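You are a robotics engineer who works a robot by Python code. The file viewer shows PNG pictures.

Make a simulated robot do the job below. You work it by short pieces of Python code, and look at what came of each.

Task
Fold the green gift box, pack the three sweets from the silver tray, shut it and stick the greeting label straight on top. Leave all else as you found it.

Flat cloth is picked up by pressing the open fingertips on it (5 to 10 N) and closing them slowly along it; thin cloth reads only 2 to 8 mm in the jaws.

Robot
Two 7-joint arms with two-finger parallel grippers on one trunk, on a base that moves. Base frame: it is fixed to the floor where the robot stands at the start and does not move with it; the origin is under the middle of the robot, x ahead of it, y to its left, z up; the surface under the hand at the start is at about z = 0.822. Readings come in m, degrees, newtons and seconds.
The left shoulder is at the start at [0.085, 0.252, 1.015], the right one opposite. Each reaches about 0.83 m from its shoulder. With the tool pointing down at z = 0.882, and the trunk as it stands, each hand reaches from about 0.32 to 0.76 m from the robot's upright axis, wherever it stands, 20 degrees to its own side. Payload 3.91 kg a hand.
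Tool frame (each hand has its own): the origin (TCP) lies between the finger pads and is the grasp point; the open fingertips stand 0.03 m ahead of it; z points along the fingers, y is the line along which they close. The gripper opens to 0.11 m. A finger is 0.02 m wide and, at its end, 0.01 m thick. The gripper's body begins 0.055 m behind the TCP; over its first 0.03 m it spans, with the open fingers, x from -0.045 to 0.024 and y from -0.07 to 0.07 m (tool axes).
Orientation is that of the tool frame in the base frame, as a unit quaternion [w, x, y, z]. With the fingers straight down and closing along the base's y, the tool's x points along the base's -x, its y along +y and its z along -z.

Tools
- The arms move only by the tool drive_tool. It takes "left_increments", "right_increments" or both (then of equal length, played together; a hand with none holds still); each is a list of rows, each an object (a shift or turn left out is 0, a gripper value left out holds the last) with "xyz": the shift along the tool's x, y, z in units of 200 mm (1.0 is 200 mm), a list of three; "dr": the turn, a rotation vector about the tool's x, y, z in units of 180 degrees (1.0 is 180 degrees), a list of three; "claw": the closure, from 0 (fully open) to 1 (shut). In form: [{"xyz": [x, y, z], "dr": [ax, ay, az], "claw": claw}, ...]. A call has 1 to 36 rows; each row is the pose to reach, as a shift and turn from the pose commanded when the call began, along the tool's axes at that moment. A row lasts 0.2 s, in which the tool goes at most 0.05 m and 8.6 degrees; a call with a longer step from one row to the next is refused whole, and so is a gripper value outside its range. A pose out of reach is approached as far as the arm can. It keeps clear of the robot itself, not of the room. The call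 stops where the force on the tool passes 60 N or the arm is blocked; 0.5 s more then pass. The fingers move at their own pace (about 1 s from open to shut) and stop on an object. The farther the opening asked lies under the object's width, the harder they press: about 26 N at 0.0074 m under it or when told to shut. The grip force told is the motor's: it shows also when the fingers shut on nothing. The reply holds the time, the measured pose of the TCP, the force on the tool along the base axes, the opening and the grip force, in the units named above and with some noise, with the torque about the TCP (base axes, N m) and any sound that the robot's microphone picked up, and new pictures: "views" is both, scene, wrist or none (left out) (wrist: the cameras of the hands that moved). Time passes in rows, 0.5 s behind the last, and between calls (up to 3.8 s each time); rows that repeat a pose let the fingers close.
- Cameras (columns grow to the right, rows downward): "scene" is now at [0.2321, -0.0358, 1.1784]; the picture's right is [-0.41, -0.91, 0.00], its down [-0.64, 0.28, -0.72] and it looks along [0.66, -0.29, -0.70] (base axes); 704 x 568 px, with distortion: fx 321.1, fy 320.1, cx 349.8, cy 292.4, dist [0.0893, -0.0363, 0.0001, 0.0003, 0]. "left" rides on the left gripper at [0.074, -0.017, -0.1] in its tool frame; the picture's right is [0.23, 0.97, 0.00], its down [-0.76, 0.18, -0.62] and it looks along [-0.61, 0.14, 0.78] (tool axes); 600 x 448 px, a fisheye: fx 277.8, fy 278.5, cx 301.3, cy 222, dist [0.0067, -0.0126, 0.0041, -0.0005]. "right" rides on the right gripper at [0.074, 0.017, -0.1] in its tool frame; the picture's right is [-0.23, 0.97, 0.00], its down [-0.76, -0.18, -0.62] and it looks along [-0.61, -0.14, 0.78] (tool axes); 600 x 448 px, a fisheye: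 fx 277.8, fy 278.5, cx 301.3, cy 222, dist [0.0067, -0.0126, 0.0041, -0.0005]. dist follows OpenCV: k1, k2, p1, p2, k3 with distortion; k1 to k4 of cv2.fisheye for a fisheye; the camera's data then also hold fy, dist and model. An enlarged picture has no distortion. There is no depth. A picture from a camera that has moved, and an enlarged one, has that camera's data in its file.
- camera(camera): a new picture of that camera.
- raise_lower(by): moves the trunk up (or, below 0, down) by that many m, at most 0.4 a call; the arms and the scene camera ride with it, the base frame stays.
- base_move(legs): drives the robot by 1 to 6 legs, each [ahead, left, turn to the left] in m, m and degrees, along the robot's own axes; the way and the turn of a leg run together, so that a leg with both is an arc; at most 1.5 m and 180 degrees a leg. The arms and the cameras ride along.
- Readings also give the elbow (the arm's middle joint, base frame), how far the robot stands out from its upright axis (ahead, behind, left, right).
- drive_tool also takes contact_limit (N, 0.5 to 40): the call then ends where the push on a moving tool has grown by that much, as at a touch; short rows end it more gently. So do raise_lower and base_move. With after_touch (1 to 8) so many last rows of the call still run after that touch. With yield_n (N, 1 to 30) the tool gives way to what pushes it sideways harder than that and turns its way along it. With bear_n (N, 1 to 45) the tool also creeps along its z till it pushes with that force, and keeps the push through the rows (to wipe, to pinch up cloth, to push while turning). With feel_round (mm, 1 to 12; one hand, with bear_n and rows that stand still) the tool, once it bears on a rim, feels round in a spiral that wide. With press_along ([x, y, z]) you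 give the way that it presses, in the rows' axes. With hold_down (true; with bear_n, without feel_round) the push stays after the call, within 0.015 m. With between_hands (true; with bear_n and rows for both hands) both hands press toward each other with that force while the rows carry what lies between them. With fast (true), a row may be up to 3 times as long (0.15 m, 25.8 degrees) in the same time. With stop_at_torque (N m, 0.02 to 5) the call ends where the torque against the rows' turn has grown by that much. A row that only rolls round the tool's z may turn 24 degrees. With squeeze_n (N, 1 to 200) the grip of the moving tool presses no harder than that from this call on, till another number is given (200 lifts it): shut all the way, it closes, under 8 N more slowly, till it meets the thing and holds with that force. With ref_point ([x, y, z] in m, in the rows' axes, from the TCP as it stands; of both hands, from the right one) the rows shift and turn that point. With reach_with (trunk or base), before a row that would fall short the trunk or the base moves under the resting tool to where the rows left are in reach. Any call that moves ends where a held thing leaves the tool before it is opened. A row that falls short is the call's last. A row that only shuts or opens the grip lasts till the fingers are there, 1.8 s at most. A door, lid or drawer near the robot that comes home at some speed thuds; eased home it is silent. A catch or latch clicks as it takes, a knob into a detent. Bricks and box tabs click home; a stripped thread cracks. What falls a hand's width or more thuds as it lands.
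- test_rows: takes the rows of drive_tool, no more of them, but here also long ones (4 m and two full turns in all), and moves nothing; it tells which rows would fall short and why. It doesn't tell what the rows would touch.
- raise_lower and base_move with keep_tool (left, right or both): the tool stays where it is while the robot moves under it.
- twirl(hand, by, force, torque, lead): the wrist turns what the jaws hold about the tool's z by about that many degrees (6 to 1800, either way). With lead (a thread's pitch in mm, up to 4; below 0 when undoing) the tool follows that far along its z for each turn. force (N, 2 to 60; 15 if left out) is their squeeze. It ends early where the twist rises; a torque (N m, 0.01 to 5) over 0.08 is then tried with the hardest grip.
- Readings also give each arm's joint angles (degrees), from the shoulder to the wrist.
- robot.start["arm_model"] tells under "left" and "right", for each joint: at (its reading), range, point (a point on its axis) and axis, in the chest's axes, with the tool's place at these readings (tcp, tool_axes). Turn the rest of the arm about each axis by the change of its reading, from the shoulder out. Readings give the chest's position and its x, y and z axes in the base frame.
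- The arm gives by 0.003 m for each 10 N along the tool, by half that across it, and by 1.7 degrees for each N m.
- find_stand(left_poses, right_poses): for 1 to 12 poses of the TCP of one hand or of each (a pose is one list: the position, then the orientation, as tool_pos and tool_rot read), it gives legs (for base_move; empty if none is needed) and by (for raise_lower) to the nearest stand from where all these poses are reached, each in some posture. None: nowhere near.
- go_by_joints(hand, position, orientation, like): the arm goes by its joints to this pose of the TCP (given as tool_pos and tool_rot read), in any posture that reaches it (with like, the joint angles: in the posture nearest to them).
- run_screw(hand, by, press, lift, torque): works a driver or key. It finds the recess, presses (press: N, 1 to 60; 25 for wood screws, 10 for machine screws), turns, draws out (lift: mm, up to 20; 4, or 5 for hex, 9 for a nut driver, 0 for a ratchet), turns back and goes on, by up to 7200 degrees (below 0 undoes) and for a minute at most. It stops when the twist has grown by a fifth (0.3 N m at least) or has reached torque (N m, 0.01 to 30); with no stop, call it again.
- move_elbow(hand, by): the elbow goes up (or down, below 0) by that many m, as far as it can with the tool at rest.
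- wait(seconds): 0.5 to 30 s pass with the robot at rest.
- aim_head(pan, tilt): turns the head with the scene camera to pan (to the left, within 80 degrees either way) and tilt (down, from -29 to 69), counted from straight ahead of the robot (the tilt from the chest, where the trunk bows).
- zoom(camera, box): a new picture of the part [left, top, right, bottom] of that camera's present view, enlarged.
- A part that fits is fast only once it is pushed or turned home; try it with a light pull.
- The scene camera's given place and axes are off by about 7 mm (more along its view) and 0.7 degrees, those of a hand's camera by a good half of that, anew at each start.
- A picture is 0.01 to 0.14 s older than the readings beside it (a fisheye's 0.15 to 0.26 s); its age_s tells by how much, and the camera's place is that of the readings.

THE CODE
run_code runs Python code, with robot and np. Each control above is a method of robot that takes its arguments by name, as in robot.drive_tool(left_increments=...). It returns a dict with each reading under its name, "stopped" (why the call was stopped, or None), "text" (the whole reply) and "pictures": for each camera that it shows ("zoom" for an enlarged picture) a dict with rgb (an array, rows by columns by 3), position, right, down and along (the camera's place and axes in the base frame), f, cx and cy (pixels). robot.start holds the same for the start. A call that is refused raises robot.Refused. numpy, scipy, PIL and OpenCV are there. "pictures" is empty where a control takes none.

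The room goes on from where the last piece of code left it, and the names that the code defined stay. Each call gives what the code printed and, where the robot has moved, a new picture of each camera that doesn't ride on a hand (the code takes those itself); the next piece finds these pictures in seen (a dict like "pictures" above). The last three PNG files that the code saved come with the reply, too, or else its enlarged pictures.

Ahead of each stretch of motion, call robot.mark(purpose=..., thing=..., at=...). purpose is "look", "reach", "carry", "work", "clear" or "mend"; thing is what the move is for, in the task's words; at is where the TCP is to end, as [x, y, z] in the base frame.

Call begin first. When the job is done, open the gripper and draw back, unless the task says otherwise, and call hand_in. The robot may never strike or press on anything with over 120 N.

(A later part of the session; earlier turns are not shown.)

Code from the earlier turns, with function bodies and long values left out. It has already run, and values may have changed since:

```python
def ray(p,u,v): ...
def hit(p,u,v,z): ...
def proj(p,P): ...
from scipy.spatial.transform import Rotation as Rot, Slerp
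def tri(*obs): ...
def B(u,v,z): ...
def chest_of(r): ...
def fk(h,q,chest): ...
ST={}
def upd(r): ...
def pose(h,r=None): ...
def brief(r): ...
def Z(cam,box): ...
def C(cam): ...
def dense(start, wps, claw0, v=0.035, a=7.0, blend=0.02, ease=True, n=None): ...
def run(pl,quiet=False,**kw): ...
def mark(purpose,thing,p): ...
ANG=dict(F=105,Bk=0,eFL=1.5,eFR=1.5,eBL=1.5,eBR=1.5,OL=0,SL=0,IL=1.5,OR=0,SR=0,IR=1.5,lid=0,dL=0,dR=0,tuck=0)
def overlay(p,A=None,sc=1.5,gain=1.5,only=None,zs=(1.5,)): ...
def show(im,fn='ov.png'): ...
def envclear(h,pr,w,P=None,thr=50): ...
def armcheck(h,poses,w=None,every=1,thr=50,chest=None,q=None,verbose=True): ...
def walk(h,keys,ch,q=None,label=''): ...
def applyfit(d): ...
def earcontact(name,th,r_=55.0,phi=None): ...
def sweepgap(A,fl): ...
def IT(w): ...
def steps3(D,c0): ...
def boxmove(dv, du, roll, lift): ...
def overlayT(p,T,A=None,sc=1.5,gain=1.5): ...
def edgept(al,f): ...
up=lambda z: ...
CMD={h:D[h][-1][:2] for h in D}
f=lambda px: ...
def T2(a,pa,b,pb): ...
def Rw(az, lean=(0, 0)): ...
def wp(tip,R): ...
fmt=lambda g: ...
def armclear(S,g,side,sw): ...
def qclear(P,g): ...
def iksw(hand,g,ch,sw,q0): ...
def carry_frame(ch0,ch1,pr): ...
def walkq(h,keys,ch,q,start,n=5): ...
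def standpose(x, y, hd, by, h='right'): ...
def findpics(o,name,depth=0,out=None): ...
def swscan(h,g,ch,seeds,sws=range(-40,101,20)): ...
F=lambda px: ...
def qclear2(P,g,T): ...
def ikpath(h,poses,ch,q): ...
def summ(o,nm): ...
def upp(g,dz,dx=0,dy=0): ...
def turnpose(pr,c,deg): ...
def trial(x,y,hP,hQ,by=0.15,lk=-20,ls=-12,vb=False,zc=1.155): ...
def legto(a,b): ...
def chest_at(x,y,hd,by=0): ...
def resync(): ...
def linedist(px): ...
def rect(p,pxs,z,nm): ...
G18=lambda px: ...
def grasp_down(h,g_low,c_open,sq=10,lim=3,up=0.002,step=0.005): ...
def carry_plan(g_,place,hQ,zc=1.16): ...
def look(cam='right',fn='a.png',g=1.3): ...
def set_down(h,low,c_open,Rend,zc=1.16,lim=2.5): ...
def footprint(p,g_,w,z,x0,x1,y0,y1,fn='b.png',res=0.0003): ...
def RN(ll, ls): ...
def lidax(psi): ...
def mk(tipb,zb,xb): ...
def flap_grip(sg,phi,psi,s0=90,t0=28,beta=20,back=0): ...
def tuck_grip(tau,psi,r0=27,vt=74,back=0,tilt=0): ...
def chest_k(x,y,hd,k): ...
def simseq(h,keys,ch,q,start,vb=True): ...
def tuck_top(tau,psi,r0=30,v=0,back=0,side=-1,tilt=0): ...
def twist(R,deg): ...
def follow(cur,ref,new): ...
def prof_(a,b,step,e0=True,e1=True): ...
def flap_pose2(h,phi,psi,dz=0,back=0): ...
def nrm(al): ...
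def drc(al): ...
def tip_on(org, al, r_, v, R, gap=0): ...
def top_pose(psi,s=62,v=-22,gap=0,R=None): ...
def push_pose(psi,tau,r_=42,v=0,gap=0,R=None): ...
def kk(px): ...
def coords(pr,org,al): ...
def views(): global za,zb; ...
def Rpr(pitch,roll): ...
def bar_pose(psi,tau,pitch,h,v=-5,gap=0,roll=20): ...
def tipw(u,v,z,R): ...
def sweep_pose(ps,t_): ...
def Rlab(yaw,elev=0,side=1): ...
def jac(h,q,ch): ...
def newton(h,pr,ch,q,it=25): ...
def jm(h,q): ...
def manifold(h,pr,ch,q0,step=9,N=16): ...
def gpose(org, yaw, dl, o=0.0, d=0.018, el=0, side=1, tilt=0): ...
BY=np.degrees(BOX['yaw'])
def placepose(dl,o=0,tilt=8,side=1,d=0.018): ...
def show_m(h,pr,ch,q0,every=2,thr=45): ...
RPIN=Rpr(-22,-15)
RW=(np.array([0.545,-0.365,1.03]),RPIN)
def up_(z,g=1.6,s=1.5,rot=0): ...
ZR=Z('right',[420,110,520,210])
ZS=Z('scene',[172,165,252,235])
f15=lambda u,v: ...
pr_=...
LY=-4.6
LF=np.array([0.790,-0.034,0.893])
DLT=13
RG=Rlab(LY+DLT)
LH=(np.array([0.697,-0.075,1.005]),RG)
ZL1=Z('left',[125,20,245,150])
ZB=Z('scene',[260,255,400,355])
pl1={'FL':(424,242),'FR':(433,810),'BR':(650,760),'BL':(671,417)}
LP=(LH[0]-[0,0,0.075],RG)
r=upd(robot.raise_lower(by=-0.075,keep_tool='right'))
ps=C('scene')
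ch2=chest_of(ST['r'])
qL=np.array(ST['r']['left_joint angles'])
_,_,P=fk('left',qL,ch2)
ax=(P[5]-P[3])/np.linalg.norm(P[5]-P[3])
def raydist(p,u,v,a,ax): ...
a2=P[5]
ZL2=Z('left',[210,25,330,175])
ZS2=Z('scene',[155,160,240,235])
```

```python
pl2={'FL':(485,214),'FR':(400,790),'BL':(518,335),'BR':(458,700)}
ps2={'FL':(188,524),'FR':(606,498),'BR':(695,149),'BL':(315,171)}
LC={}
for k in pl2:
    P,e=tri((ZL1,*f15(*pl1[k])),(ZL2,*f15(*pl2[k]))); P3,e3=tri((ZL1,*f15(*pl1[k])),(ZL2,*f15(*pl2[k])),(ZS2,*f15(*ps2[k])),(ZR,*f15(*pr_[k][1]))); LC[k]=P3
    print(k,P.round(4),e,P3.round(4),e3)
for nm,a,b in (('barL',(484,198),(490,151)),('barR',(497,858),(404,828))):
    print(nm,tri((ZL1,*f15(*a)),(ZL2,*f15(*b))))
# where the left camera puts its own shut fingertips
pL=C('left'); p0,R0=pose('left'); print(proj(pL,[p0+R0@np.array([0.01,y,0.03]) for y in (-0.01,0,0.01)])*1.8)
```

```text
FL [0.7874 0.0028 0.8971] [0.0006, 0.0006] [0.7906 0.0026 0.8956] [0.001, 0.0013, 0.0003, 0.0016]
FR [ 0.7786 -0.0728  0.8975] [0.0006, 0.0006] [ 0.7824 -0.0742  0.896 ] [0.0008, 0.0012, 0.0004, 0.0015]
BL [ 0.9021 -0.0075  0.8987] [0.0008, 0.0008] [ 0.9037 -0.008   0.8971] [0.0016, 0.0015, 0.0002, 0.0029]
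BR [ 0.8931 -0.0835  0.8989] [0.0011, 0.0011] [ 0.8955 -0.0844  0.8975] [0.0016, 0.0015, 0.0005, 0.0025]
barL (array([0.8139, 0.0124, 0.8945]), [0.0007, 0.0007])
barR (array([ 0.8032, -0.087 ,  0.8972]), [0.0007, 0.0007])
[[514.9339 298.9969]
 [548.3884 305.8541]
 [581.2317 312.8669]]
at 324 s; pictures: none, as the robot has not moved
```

```python
LF=np.array([0.7855,-0.0355,0.8963]); LY=-5.2; DLT=13.5
G=gpose(LF,LY,DLT,o=0,d=0.016,el=0.5)
PG=(G[0]-G[1][:,2]*0.030+np.array([0,-0.004,0.003]),G[1])
st=pose('left'); DL=dense(st,[PG+(0.74,0.022),G+(0.74,0.012)],1.0,blend=0.015)
for d_ in DL: print((d_[0]+d_[1][:,2]*0.03).round(4),round(d_[2],2))
armcheck('left',DL,every=2,thr=40)
pl=({'left':st},{'left':DL})
mark('reach','greeting label',G[0])
r=run(pl); CMD['left']=G
p=look('left','b.png'); 
ZL3=Z('left',[240,60,370,230]); show(up_(ZL3),'a.png')
ZS3=Z('scene',[155,160,240,235]); show(up_(ZS3,1.4),'c.png')
```

```text
[ 0.7337 -0.066   0.9257] 0.96
[ 0.7494 -0.0575  0.9149] 0.87
[ 0.765  -0.0491  0.9044] 0.78
[ 0.778  -0.0435  0.8989] 0.74
[ 0.7889 -0.0405  0.8977] 0.74
[ 0.7976 -0.038   0.8967] 0.74
[ 0.8014 -0.037   0.8963] 0.74
0 [ 57.  17. -41.  79. -50. -47.  -8.] err 0.000 0.0 el [0.26 0.08 0.92] {'card:cam': 27, 'box:wjoint': 35}
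2 [ 61.  16. -41.  67. -55. -41.  -0.] err 0.000 0.0 el [0.28 0.07 0.93] {'card:cam': 20, 'disp:f-': 30, 'counter:wjoint': 29}
4 [ 65.  14. -41.  58. -59. -37.   6.] err 0.000 0.0 el [0.29 0.06 0.94] {'card:cam': 33, 'disp:f-': 10, 'counter:wjoint': 23}
6 [ 67.  13. -42.  53. -61. -35.   9.] err 0.000 0.0 el [0.3  0.05 0.95] {'card:cam': 32, 'disp:f-': 8, 'counter:wjoint': 21}
t 325.5 stopped: None
left box [248.3 290.5  72.6] F [ 0.3 -0.4 -1. ] M [ 0.01  0.   -0.01] w 0.0282 0.0 q [ 67.  13. -41.  52. -62. -34.   9.] el [0.31 0.05 0.95]
right box [ 67.  -62.7 204.9] F [-0.4 -0.3  0.3] M [ 0.04 -0.02  0.02] w 0.0 20.5 q [117.  33. -91. 101.  76. -70.  73.] el [ 0.31 -0.66  1.19]
["left joints allow a turn about the tool's z of: [230.0, -170.0]"]
at 326 s; pictures: scene, b.png, a.png, c.png
```

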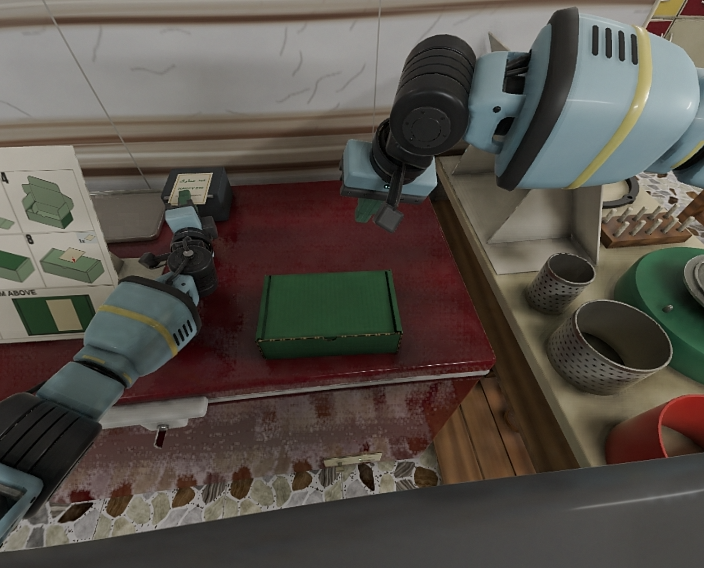

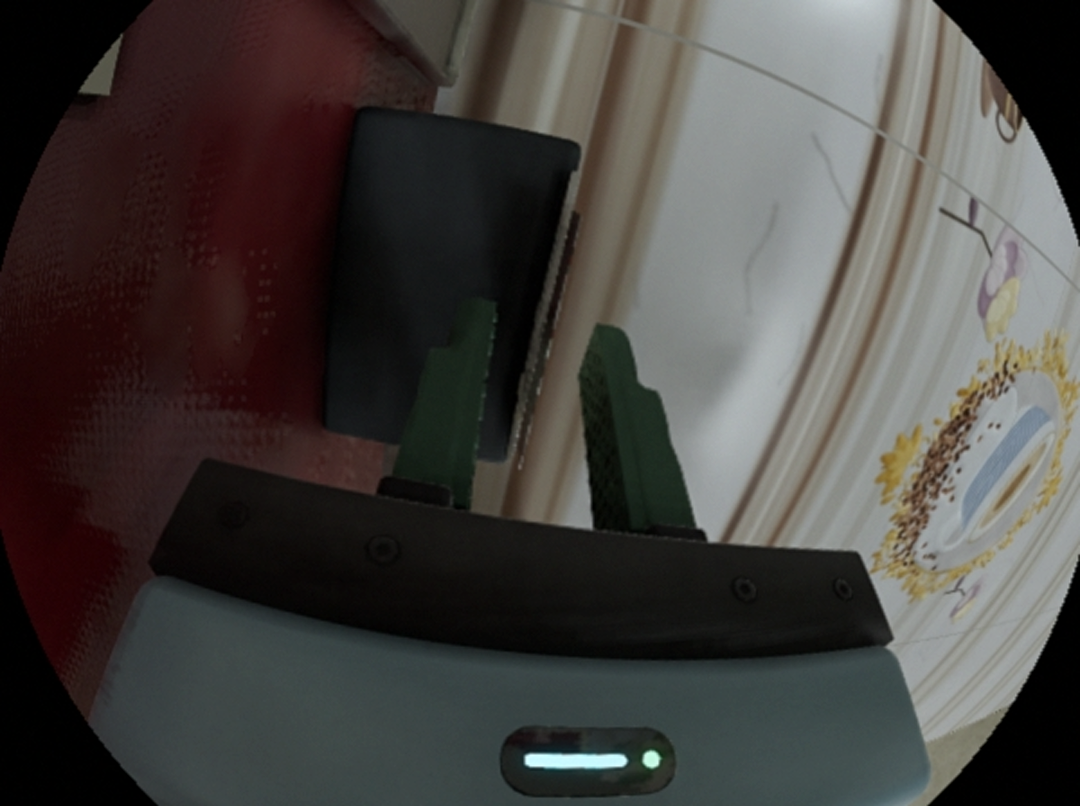

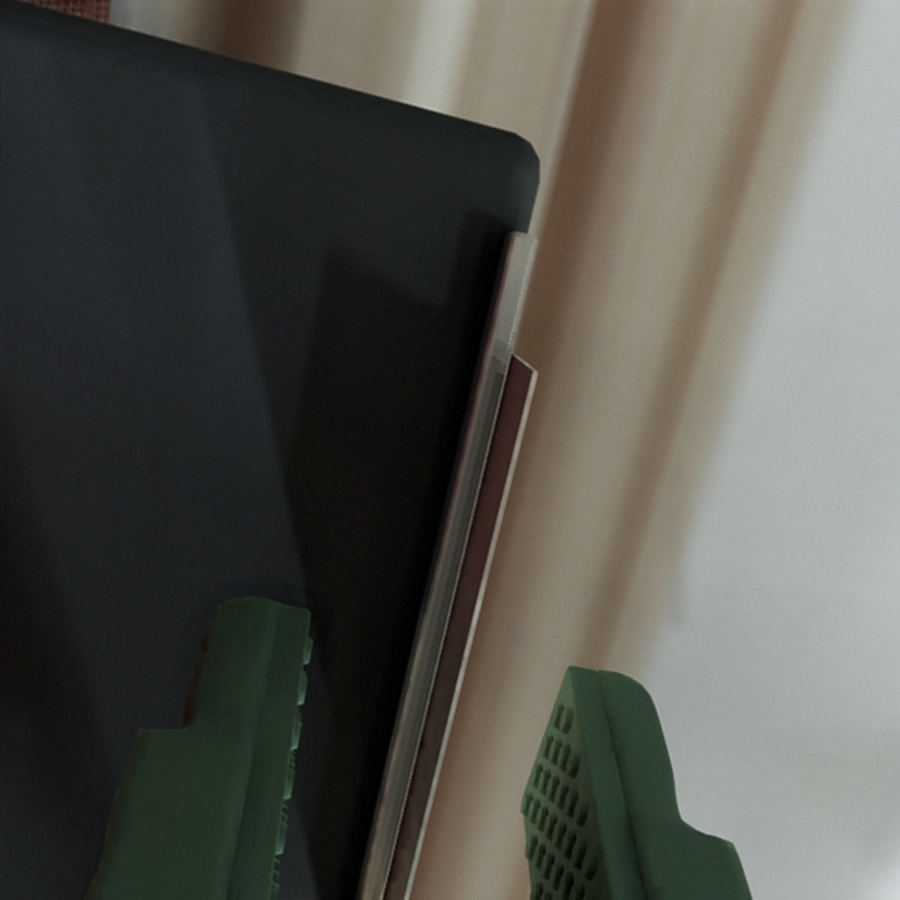

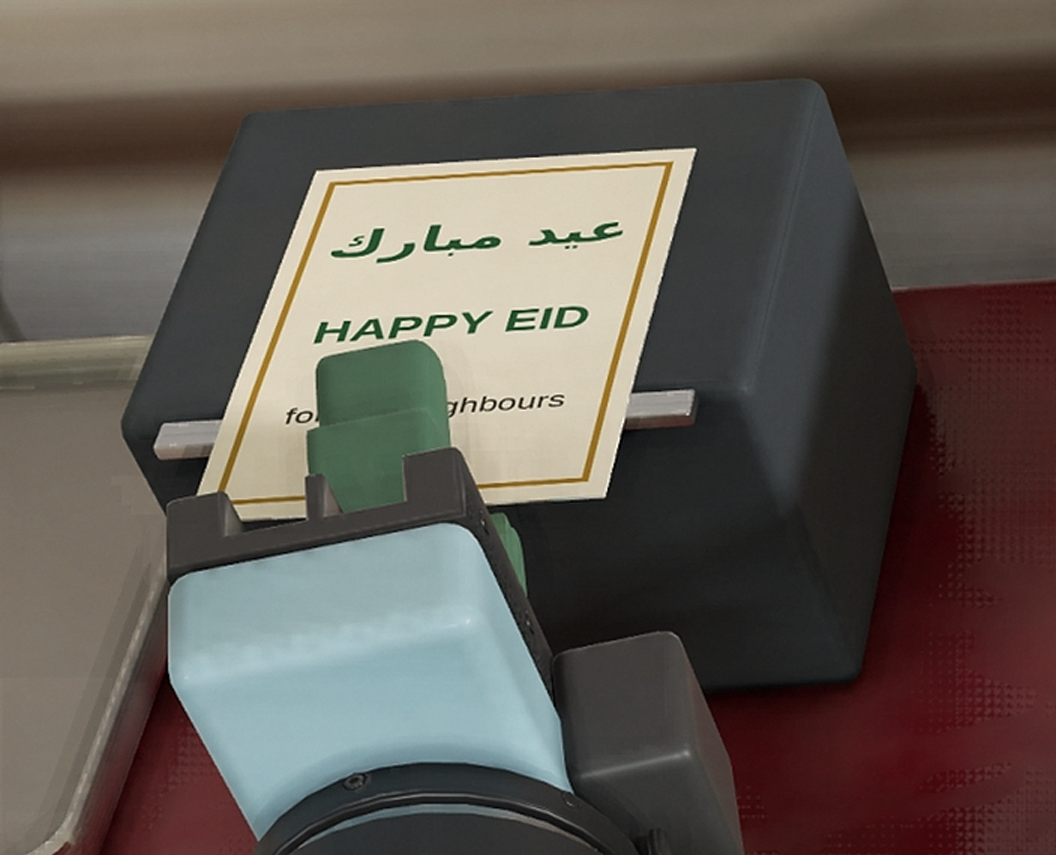

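```python
ZR3=Z('right',[445,105,525,195]); show(up_(ZR3),'a.png')
ZL4=Z('left',[255,170,345,280]); show(up_(ZL4,2.2),'b.png')
p0,R0=pose('left'); print(p0,R0.round(3))
P,e=tri((ZL1,*f15(*pl1['FL'])),(ZL2,*f15(*pl2['FL'])),(ZL3,*f15(537,371))); print(P,e,((P-p0)@R0*1000).round(1))
P,e=tri((ZS3,*f15(*ps2['FL'])),(ZL3,*f15(537,371))); print(P,e,((P-p0)@R0*1000).round(1))
w=0.0282
for y in (-w/2,w/2): print(y,(proj(ZL3,[p0+R0@np.array([x,y,0.03]) for x in (0.01,-0.01)])*1.5).round(0))
```

```text
[ 0.7735 -0.0419  0.8946] [[-0.148  0.01   0.989]
 [ 0.989 -0.003  0.148]
 [ 0.005  1.    -0.01 ]]
[0.7865 0.0027 0.8974] [0.0006, 0.0006, 0.0001] [42.2  2.8 19.4]
[0.7885 0.0019 0.8975] [0.0006, 0.0006] [41.1  2.9 21.3]
-0.0141 [[305. 588.]
 [278. 734.]]
0.0141 [[546. 639.]
 [501. 777.]]
at 326 s; pictures: a.png, b.png
```

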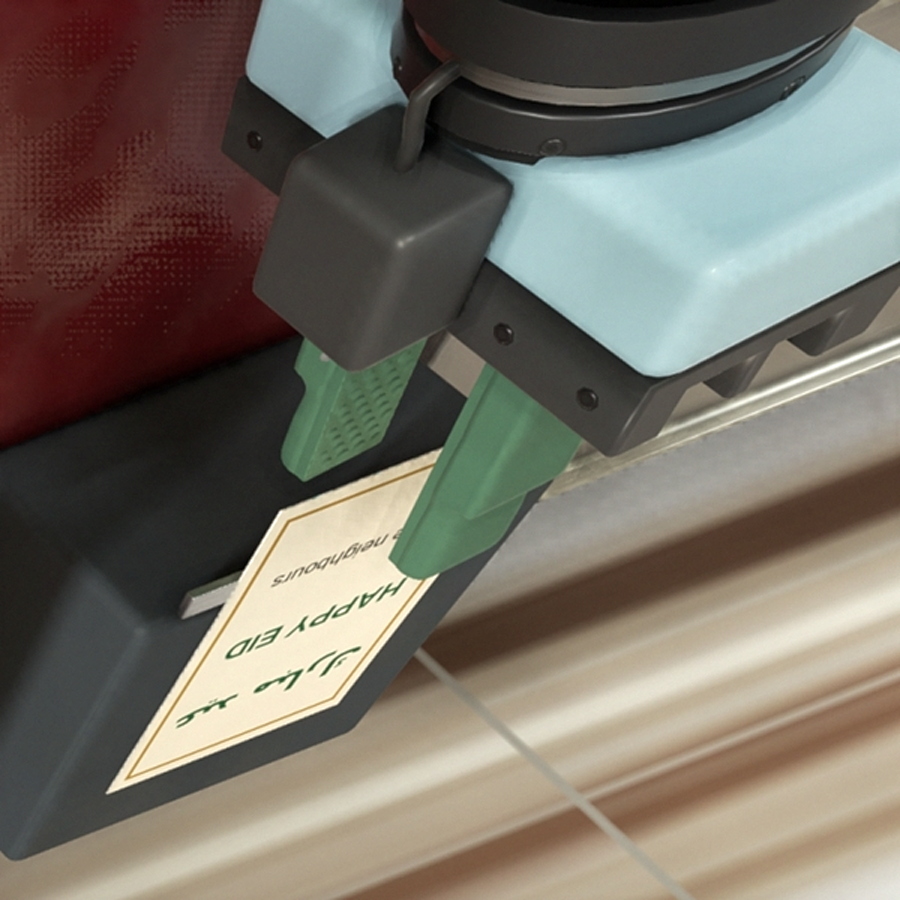

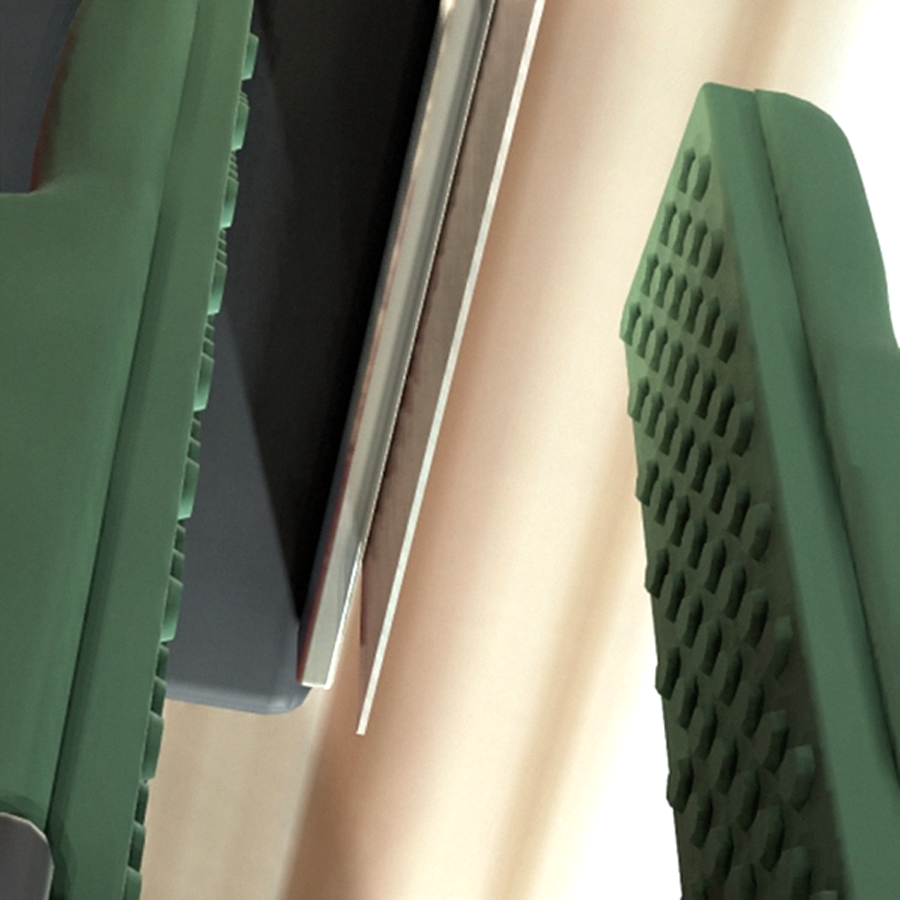

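```python
T_=lambda P:((P-p0)@R0*1000).round(1)
for nm,a,b in (('FR',(361,734),(281,508)),('upper tip right corner',(621,332),(390,562)),('barR front top',(329,688),(187,618)),('barR front low',(304,684),(180,607))):
    P,e=tri((ZL4,*f15(*a)),(ZR3,*f15(*b))); print(nm,P.round(4),e,T_(P))
print((proj(ZR3,[p0+R0@np.array([-0.01,y,0.03]) for y in (-w/2,w/2)])*1.5).round(0))
```

```text
FR [ 0.7817 -0.0734  0.8976] [0.0001, 0.0001] [-32.4   3.2   3.4]
upper tip right corner [ 0.8013 -0.049   0.9121] [0.001, 0.001] [-11.   17.8  26.3]
barR front top [ 0.8092 -0.0898  0.8991] [0.0013, 0.0013] [-52.7   5.1  28.2]
barR front low [ 0.8083 -0.0895  0.8964] [0.0007, 0.0007] [-52.3   2.3  27.4]
[[295. 485.]
 [374. 557.]]
at 326 s; pictures: none, as the robot has not moved
```

```python
st=pose('left'); g0=(st[0]+st[1]@np.array([0,0.0007,0.0015]),st[1])
ex=np.array([np.cos(np.radians(LY)),np.sin(np.radians(LY)),0]); ey=np.cross([0,0,1],ex)
far=LF+ex*0.116
def peel(a,up=0,back=0):
    Rr=Rot.from_rotvec(ey*np.radians(a)).as_matrix(); return (far+Rr@(g0[0]-far)+[0,0,up]-ex*back,Rr@g0[1])
DL=[g0+(0.85,),g0+(1.0,),g0+(1.0,),g0+(1.0,)]+dense(g0,[peel(5,0,0.0005),peel(9,0.004,0.002),peel(10,0.020,0.006)],1.0,v=0.006,a=3,blend=0.01)
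print(len(DL)); armcheck('left',DL[3:],every=3,thr=40,w=0)
mark('carry','greeting label',DL[-1][0])
r=run(({'left':st},{'left':DL}),contact_limit=12); CMD['left']=DL[-1][:2]
p=look('left','b.png'); 
ZR3=Z('right',[445,100,545,200]); show(up_(ZR3),'a.png')
ZS3=Z('scene',[145,145,240,235]); show(up_(ZS3,1.4),'c.png')
```

```text
13
0 [ 67.  12. -41.  51. -63. -35.  10.] err 0.000 0.0 el [0.31 0.05 0.95] {'card:cam': 31, 'disp:f-': -4, 'counter:wjoint': 20}
3 [ 68.  14. -41.  58. -44. -37.  -9.] err 0.000 0.0 el [0.31 0.06 0.96] {'card:cam': 38, 'disp:f-': 4}
6 [ 69.  16. -42.  62. -33. -40. -19.] err 0.000 0.0 el [0.31 0.07 0.97] {'card:cam': 25, 'disp:f-': 19}
9 [ 69.  17. -42.  65. -29. -42. -22.] err 0.000 0.0 el [0.31 0.07 0.97] {'card:cam': 17, 'disp:f-': 30}
t 328.8 stopped: None
left box [244.5 292.  115.2] F [ 0.5 -0.1 -0.2] M [ 0.   -0.02  0.01] w 0.0 24.4 q [ 69.  17. -40.  65. -29. -42. -23.] el [0.31 0.07 0.96]
right box [ 67.3 -62.7 204.6] F [-0.4  0.9  0.1] M [0.01 0.01 0.01] w 0.0 19.9 q [117.  33. -91. 101.  76. -70.  73.] el [ 0.31 -0.66  1.19]
["left joints allow a turn about the tool's z of: [220.0, -160.0]"]
at 329 s; pictures: scene, b.png, a.png, c.png
```

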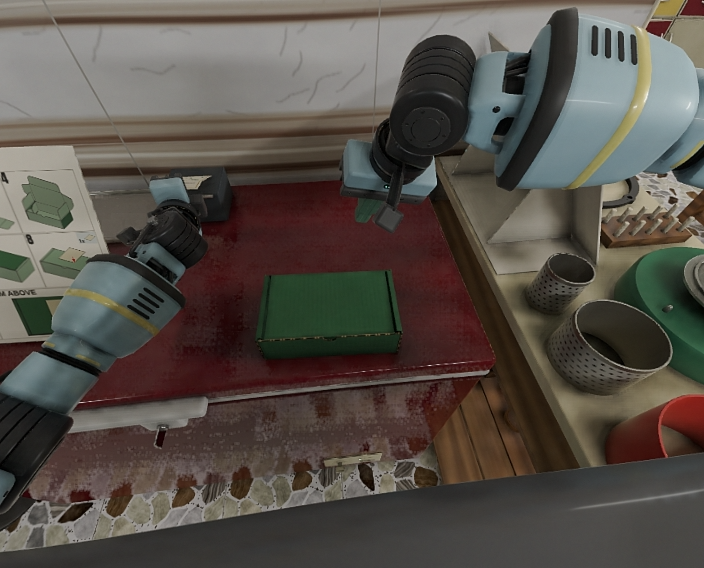

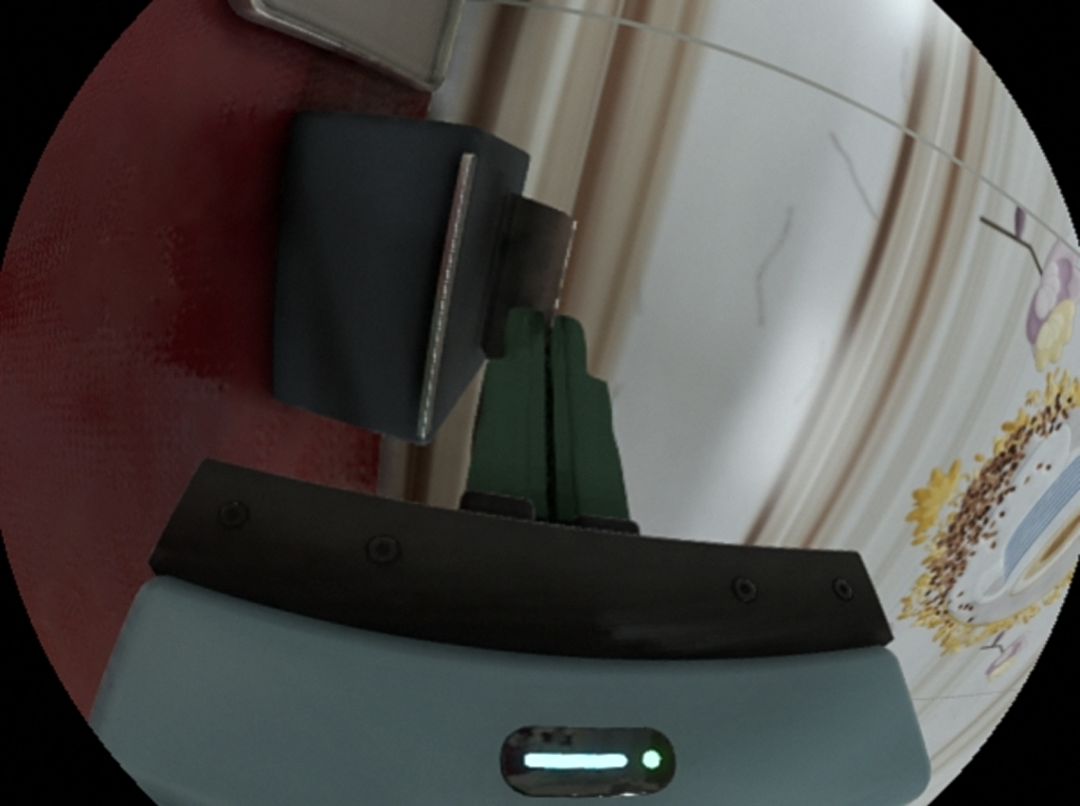

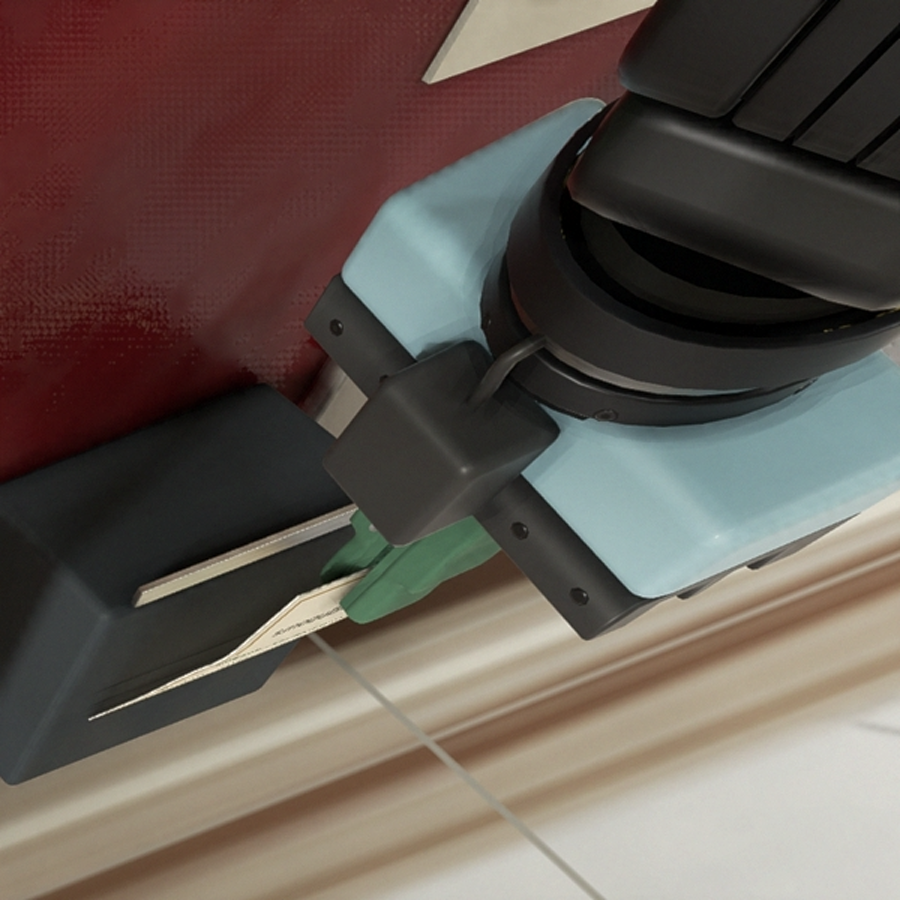

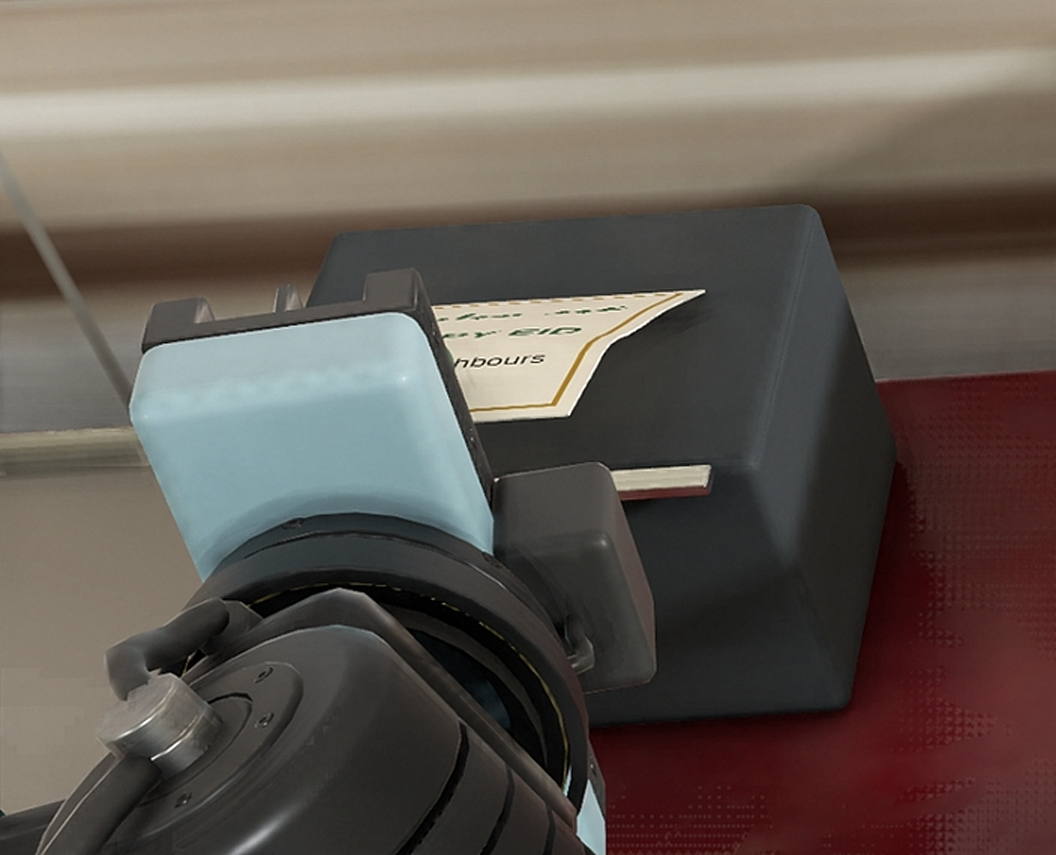

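```python
ZL5=Z('left',[235,90,345,215]); show(up_(ZL5,3.0),'a.png')
ZR5=Z('right',[450,155,490,195]); show(up_(ZR5,1.8),'b.png')
p0,R0=pose('left')
for nm,a,b in (('FR',(569,415),(298,595)),('BR',(706,290),(89,718)),('kink',(608,346),(238,650))):
    P,e=tri((ZS3,*f15(*a)),(ZR3,*f15(*b))); print(nm,P.round(4),e,((P-p0)@R0*1000).round(1))
print(ST['r']['text'][:400])
```

```text
FR [ 0.7784 -0.0736  0.9355] [0.0003, 0.0003] [-34.7   0.6   3.6]
BR [ 0.8819 -0.0841  0.8993] [0.0, 0.0] [-61.1 -16.3 109.2]
kink [ 0.807  -0.0783  0.9323] [0.0009, 0.0009] [-43.4   2.7  31.3]
time_s: 328.8
left_tool_pos: [0.77, -0.0398, 0.9372]
left_tool_rot: [0.408, 0.514, 0.568, 0.496]
left_contact_force: [0.5, -0.2, -0.2]
left_moment: [0.0, -0.02, 0.01]
left_grip_width: 0.0
left_grasp_force: 24.4
left_joint angles: [68.8, 16.9, -40.4, 65.4, -29.4, -41.8, -23.2]
left_elbow: [0.3122, 0.0706, 0.9638]
right_tool_pos: [0.5427, -0.3647, 1.0266]
right_tool_rot: [0.2, 0.048, 0.972, 0.114]
r
at 329 s; pictures: a.png, b.png
```

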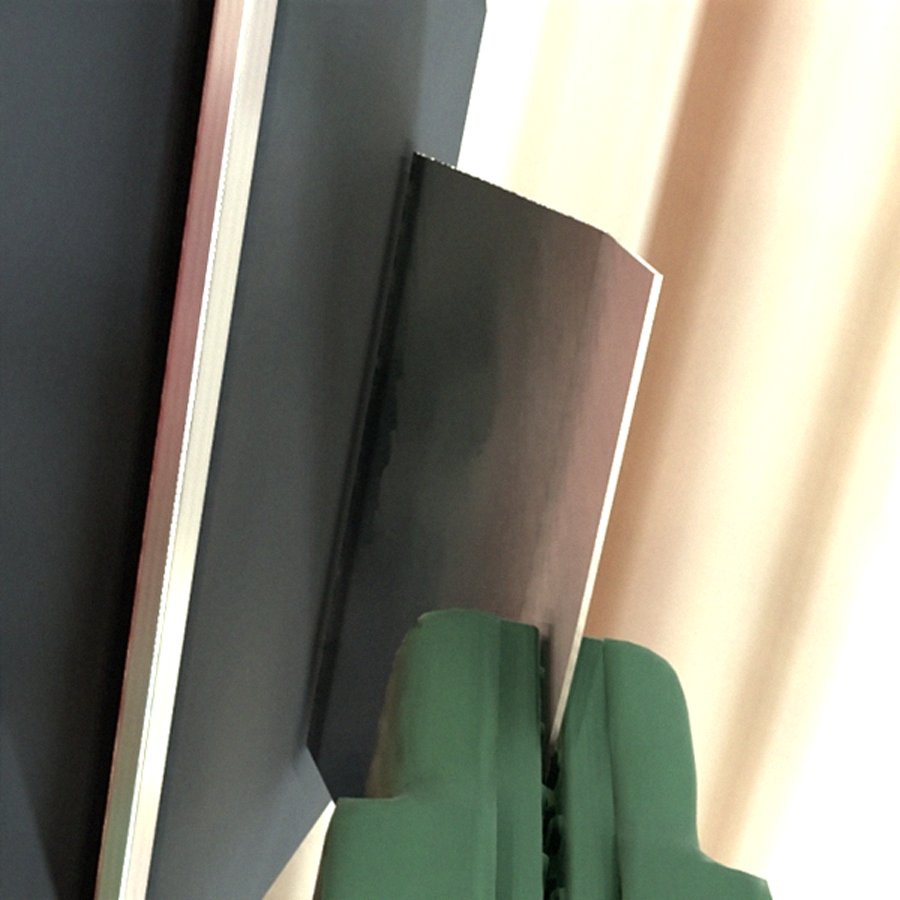

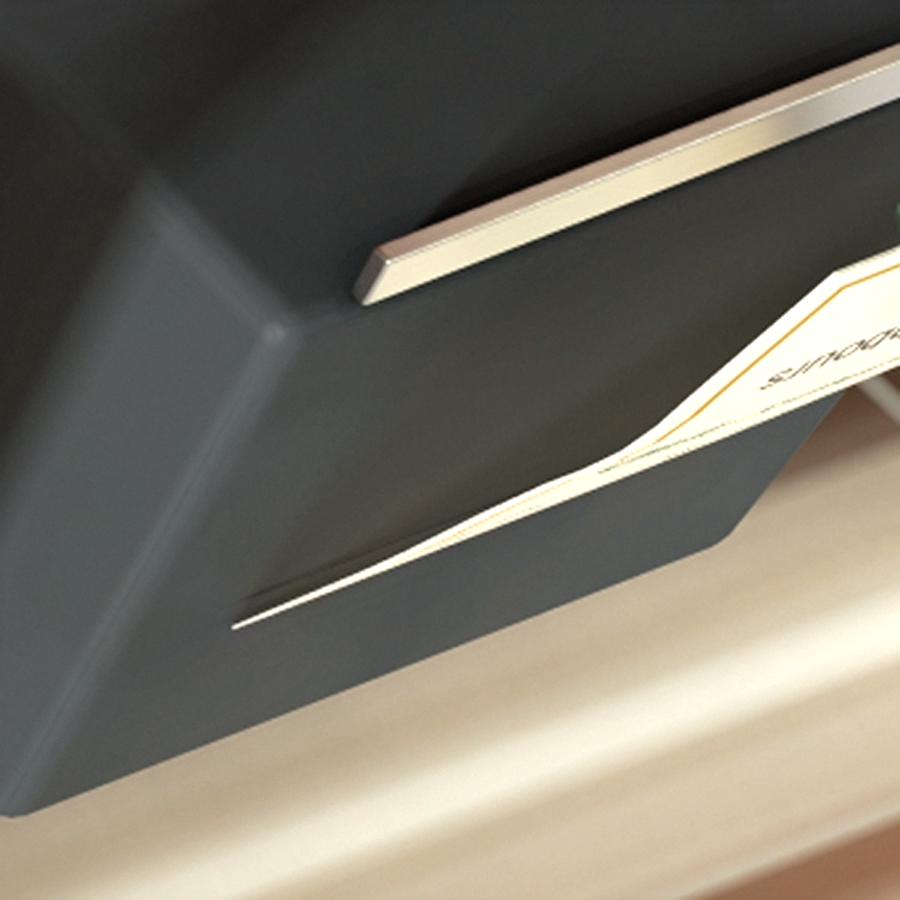

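```python
T_=lambda P:((P-p0)@R0*1000).round(1)
P,e=tri((ZS3,*f15(706,290)),(ZR5,*f15(232,628)),(ZL5,*f15(308,746))); print('BR',P.round(4),e,T_(P))
P,e=tri((ZS3,*f15(706,290)),(ZL5,*f15(308,746))); print('BR',P.round(4),e,T_(P))
P,e=tri((ZR5,*f15(232,628)),(ZL5,*f15(308,746))); print('BR',P.round(4),e,T_(P))
P,e=tri((ZR5,*f15(833,272)),(ZS3,*f15(569,415))); print('FR',P.round(4),e,T_(P))
ch2=chest_of(ST['r']); qL=np.array(ST['r']['left_joint angles']); qR=np.array(ST['r']['right_joint angles'])
cur=CMD['left']; tip0=cur[0]+cur[1][:,2]*0.03
def Rhand(yaw,tilt): return Rot.from_euler('z',yaw,degrees=True).as_matrix()@Rot.from_euler('y',tilt,degrees=True).as_matrix()@Rlab(DLT,0.5)
W1=wp(tip0+[-0.012,-0.030,0.016],Rhand(LY,5)); OUT=wp(np.array([0.715,-0.115,0.975]),Rhand(LY,3))
DL=dense(cur,[W1+(1.0,0.018),OUT+(1.0,0.028)],1.0,blend=0.02); print(len(DL)); q=armcheck('left',DL,thr=45,w=0)
for st in [(-0.15,-0.245,-4),(-0.17,-0.25,-4),(-0.16,-0.29,-2),(-0.15,-0.32,0)]:
    ch3=follow(ch2,(np.array([-0.0136,-0.2375,0]),Rot.from_euler('z',-4,degrees=True).as_matrix()),(np.array([st[0],st[1],0]),Rot.from_euler('z',st[2],degrees=True).as_matrix())); T=lambda pr:follow(pr,ch2,ch3)
    print(st,T(OUT)[0].round(3),T(RW)[0].round(3))
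    PP=wp(B(-43,-20,83),Rhand(BY,3))
    simseq('left',[('place',[PP]),('back',[(PP[0]-PP[1][:,2]*0.035,PP[1])])],ch3,q,T(OUT))
    simseq('right',[('pin',[tipw(42,-20,69,RPIN)]),('near',[tipw(-48,-20,69,RPIN)])],ch3,qR,T(RW))
```

```text
BR [ 0.8839 -0.0834  0.8987] [0.0006, 0.0004, 0.0003] [-60.6 -16.5 111.4]
BR [ 0.884  -0.0834  0.8985] [0.0004, 0.0004] [-60.7 -16.7 111.5]
BR [ 0.8842 -0.0832  0.8989] [0.0001, 0.0001] [-60.5 -16.3 111.6]
FR [ 0.7785 -0.0736  0.9356] [0.0001, 0.0001] [-34.7   0.7   3.7]
7
0 [ 68.  16. -40.  66. -32. -42. -22.] err 0.000 0.0 el [0.31 0.07 0.96] {'card:cam': 16, 'disp:f-': 34}
1 [ 67.  15. -40.  67. -36. -43. -19.] err 0.000 0.0 el [0.31 0.06 0.96] {'card:cam': 23, 'disp:f-': 42}
2 [ 66.  14. -41.  71. -38. -45. -18.] err 0.000 0.0 el [0.3  0.06 0.95] {'card:cam': 34}
3 [ 64.  15. -41.  77. -38. -49. -20.] err 0.000 0.0 el [0.29 0.06 0.94] {'card:cam': 44}
4 [ 62.  14. -41.  82. -39. -53. -21.] err 0.000 0.0 el [0.28 0.06 0.93] {}
5 [ 60.  14. -42.  86. -40. -56. -22.] err 0.000 0.0 el [0.28 0.06 0.93] {}
6 [ 60.  14. -42.  88. -40. -57. -23.] err 0.000 0.0 el [0.28 0.06 0.93] {}
(-0.15, -0.245, -4) [ 0.549 -0.127  0.977] [ 0.409 -0.373  1.03 ]
    left place [ 49.  -4. -58.  84. -62. -70. -14.] el [ 0.08 -0.05  0.89] err 0.000 q6 -70..-60 {'counter:body': 45}
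    left back [ 46.  -3. -60.  90. -64. -74. -16.] el [ 0.06 -0.05  0.88] err 0.000 q6 -73..-73 {}
    right pin [106.  13. -93.  65.  75. -58.  57.] el [ 0.21 -0.57  1.13] err 0.000 q6 -66..-57 {}
    right near [106.  22. -96.  91.  65. -62.  77.] el [ 0.2  -0.62  1.13] err 0.000 q6 -62..-59 {}
(-0.17, -0.25, -4) [ 0.529 -0.132  0.977] [ 0.389 -0.378  1.03 ]
    left place [ 51.  -4. -57.  82. -61. -68. -13.] el [ 0.07 -0.06  0.89] err 0.000 q6 -68..-59 {'counter:body': 45}
    left back [ 47.  -3. -59.  88. -62. -72. -15.] el [ 0.05 -0.06  0.88] err 0.000 q6 -71..-71 {}
    right pin [105.   9. -92.  56.  77. -58.  52.] el [ 0.19 -0.55  1.13] err 0.000 q6 -66..-57 {}
    right near [106.  19. -95.  85.  67. -61.  74.] el [ 0.18 -0.61  1.13] err 0.000 q6 -61..-59 {}
(-0.16, -0.29, -2) [ 0.534 -0.148  0.977] [ 0.403 -0.398  1.03 ]
    left place [ 48.   1. -56.  89. -59. -67. -15.] el [ 0.06 -0.07  0.88] err 0.000 q6 -66..-59 {'counter:body': 45}
    left back [ 45.   1. -58.  94. -61. -70. -17.] el [ 0.04 -0.06  0.87] err 0.000 q6 -70..-70 {}
    right pin [106.   9. -93.  59.  75. -58.  58.] el [ 0.22 -0.57  1.13] err 0.000 q6 -67..-58 {}
    right near [106.  17. -96.  86.  65. -63.  80.] el [ 0.21 -0.62  1.13] err 0.000 q6 -62..-60 {}
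(-0.15, -0.32, 0) [ 0.539 -0.153  0.977] [ 0.416 -0.408  1.03 ]
    left place [ 47.   4. -56.  93. -58. -65. -17.] el [ 0.05 -0.07  0.88] err 0.000 q6 -65..-59 {'counter:body': 45}
    left back [ 43.   4. -58.  99. -60. -69. -19.] el [ 0.03 -0.07  0.87] err 0.000 q6 -68..-68 {}
    right pin [106.   9. -94.  63.  73. -59.  64.] el [ 0.23 -0.59  1.13] err 0.000 q6 -67..-59 {}
    right near [107.  16. -96.  88.  63. -64.  85.] el [ 0.23 -0.63  1.14] err 0.000 q6 -64..-61 {}
at 329 s; pictures: none, as the robot has not moved
```

```python
mark('carry','greeting label',OUT[0])
r=run(({'left':cur},{'left':DL})); CMD['left']=OUT
if r['stopped'] is None:
    a=tuple(r['robot x, y, heading']); leg=legto(a,(-0.152,-0.262,-4.0)); print(leg)
    mark('carry','greeting label',OUT[0]+np.array([-0.152-a[0],-0.262-a[1],0]))
    r=upd(robot.base_move(legs=[leg])); brief(r); print(r['robot x, y, heading'],pose('left')[0],pose('right')[0])
p=look('scene','a.png',1.1); p=look('left','b.png'); p=look('right','c.png')
```

```text
t 330.6 stopped: None
left box [171.6 200.  156.4] F [ 0.2  0.3 -0.9] M [-0.    0.02  0.03] w 0.0 24.7 q [ 59.  14. -41.  88. -40. -57. -24.] el [0.28 0.06 0.93]
right box [ 67.2 -62.6 204.6] F [-0.1  0.3 -0.5] M [-0.    0.01 -0.02] w 0.0 20.1 q [117.  33. -91. 101.  76. -70.  73.] el [ 0.31 -0.66  1.19]
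["left joints allow a turn about the tool's z of: [220.0, -120.0]"]
[-0.1363538309492286, -0.034094615197552657, 0.0]
t 332.5 stopped: None
left box [ 39.3 153.6 155.3] F [-0.3 -0.8  0. ] M [ 0.04 -0.01  0.02] w 0.0 24.7 q [ 59.  14. -41.  88. -40. -57. -24.] el [0.13 0.03 0.92]
right box [ -64.2 -110.3  205.1] F [-0.3 -0.2  0. ] M [0.04 0.02 0.04] w 0.0 20.4 q [117.  33. -91. 101.  77. -70.  73.] el [ 0.17 -0.69  1.19]
[-0.1546, -0.2633, -4.2] [ 0.5467 -0.1467  0.9773] [ 0.4057 -0.3926  1.0271]
at 332 s; pictures: scene, a.png, b.png, c.png
```

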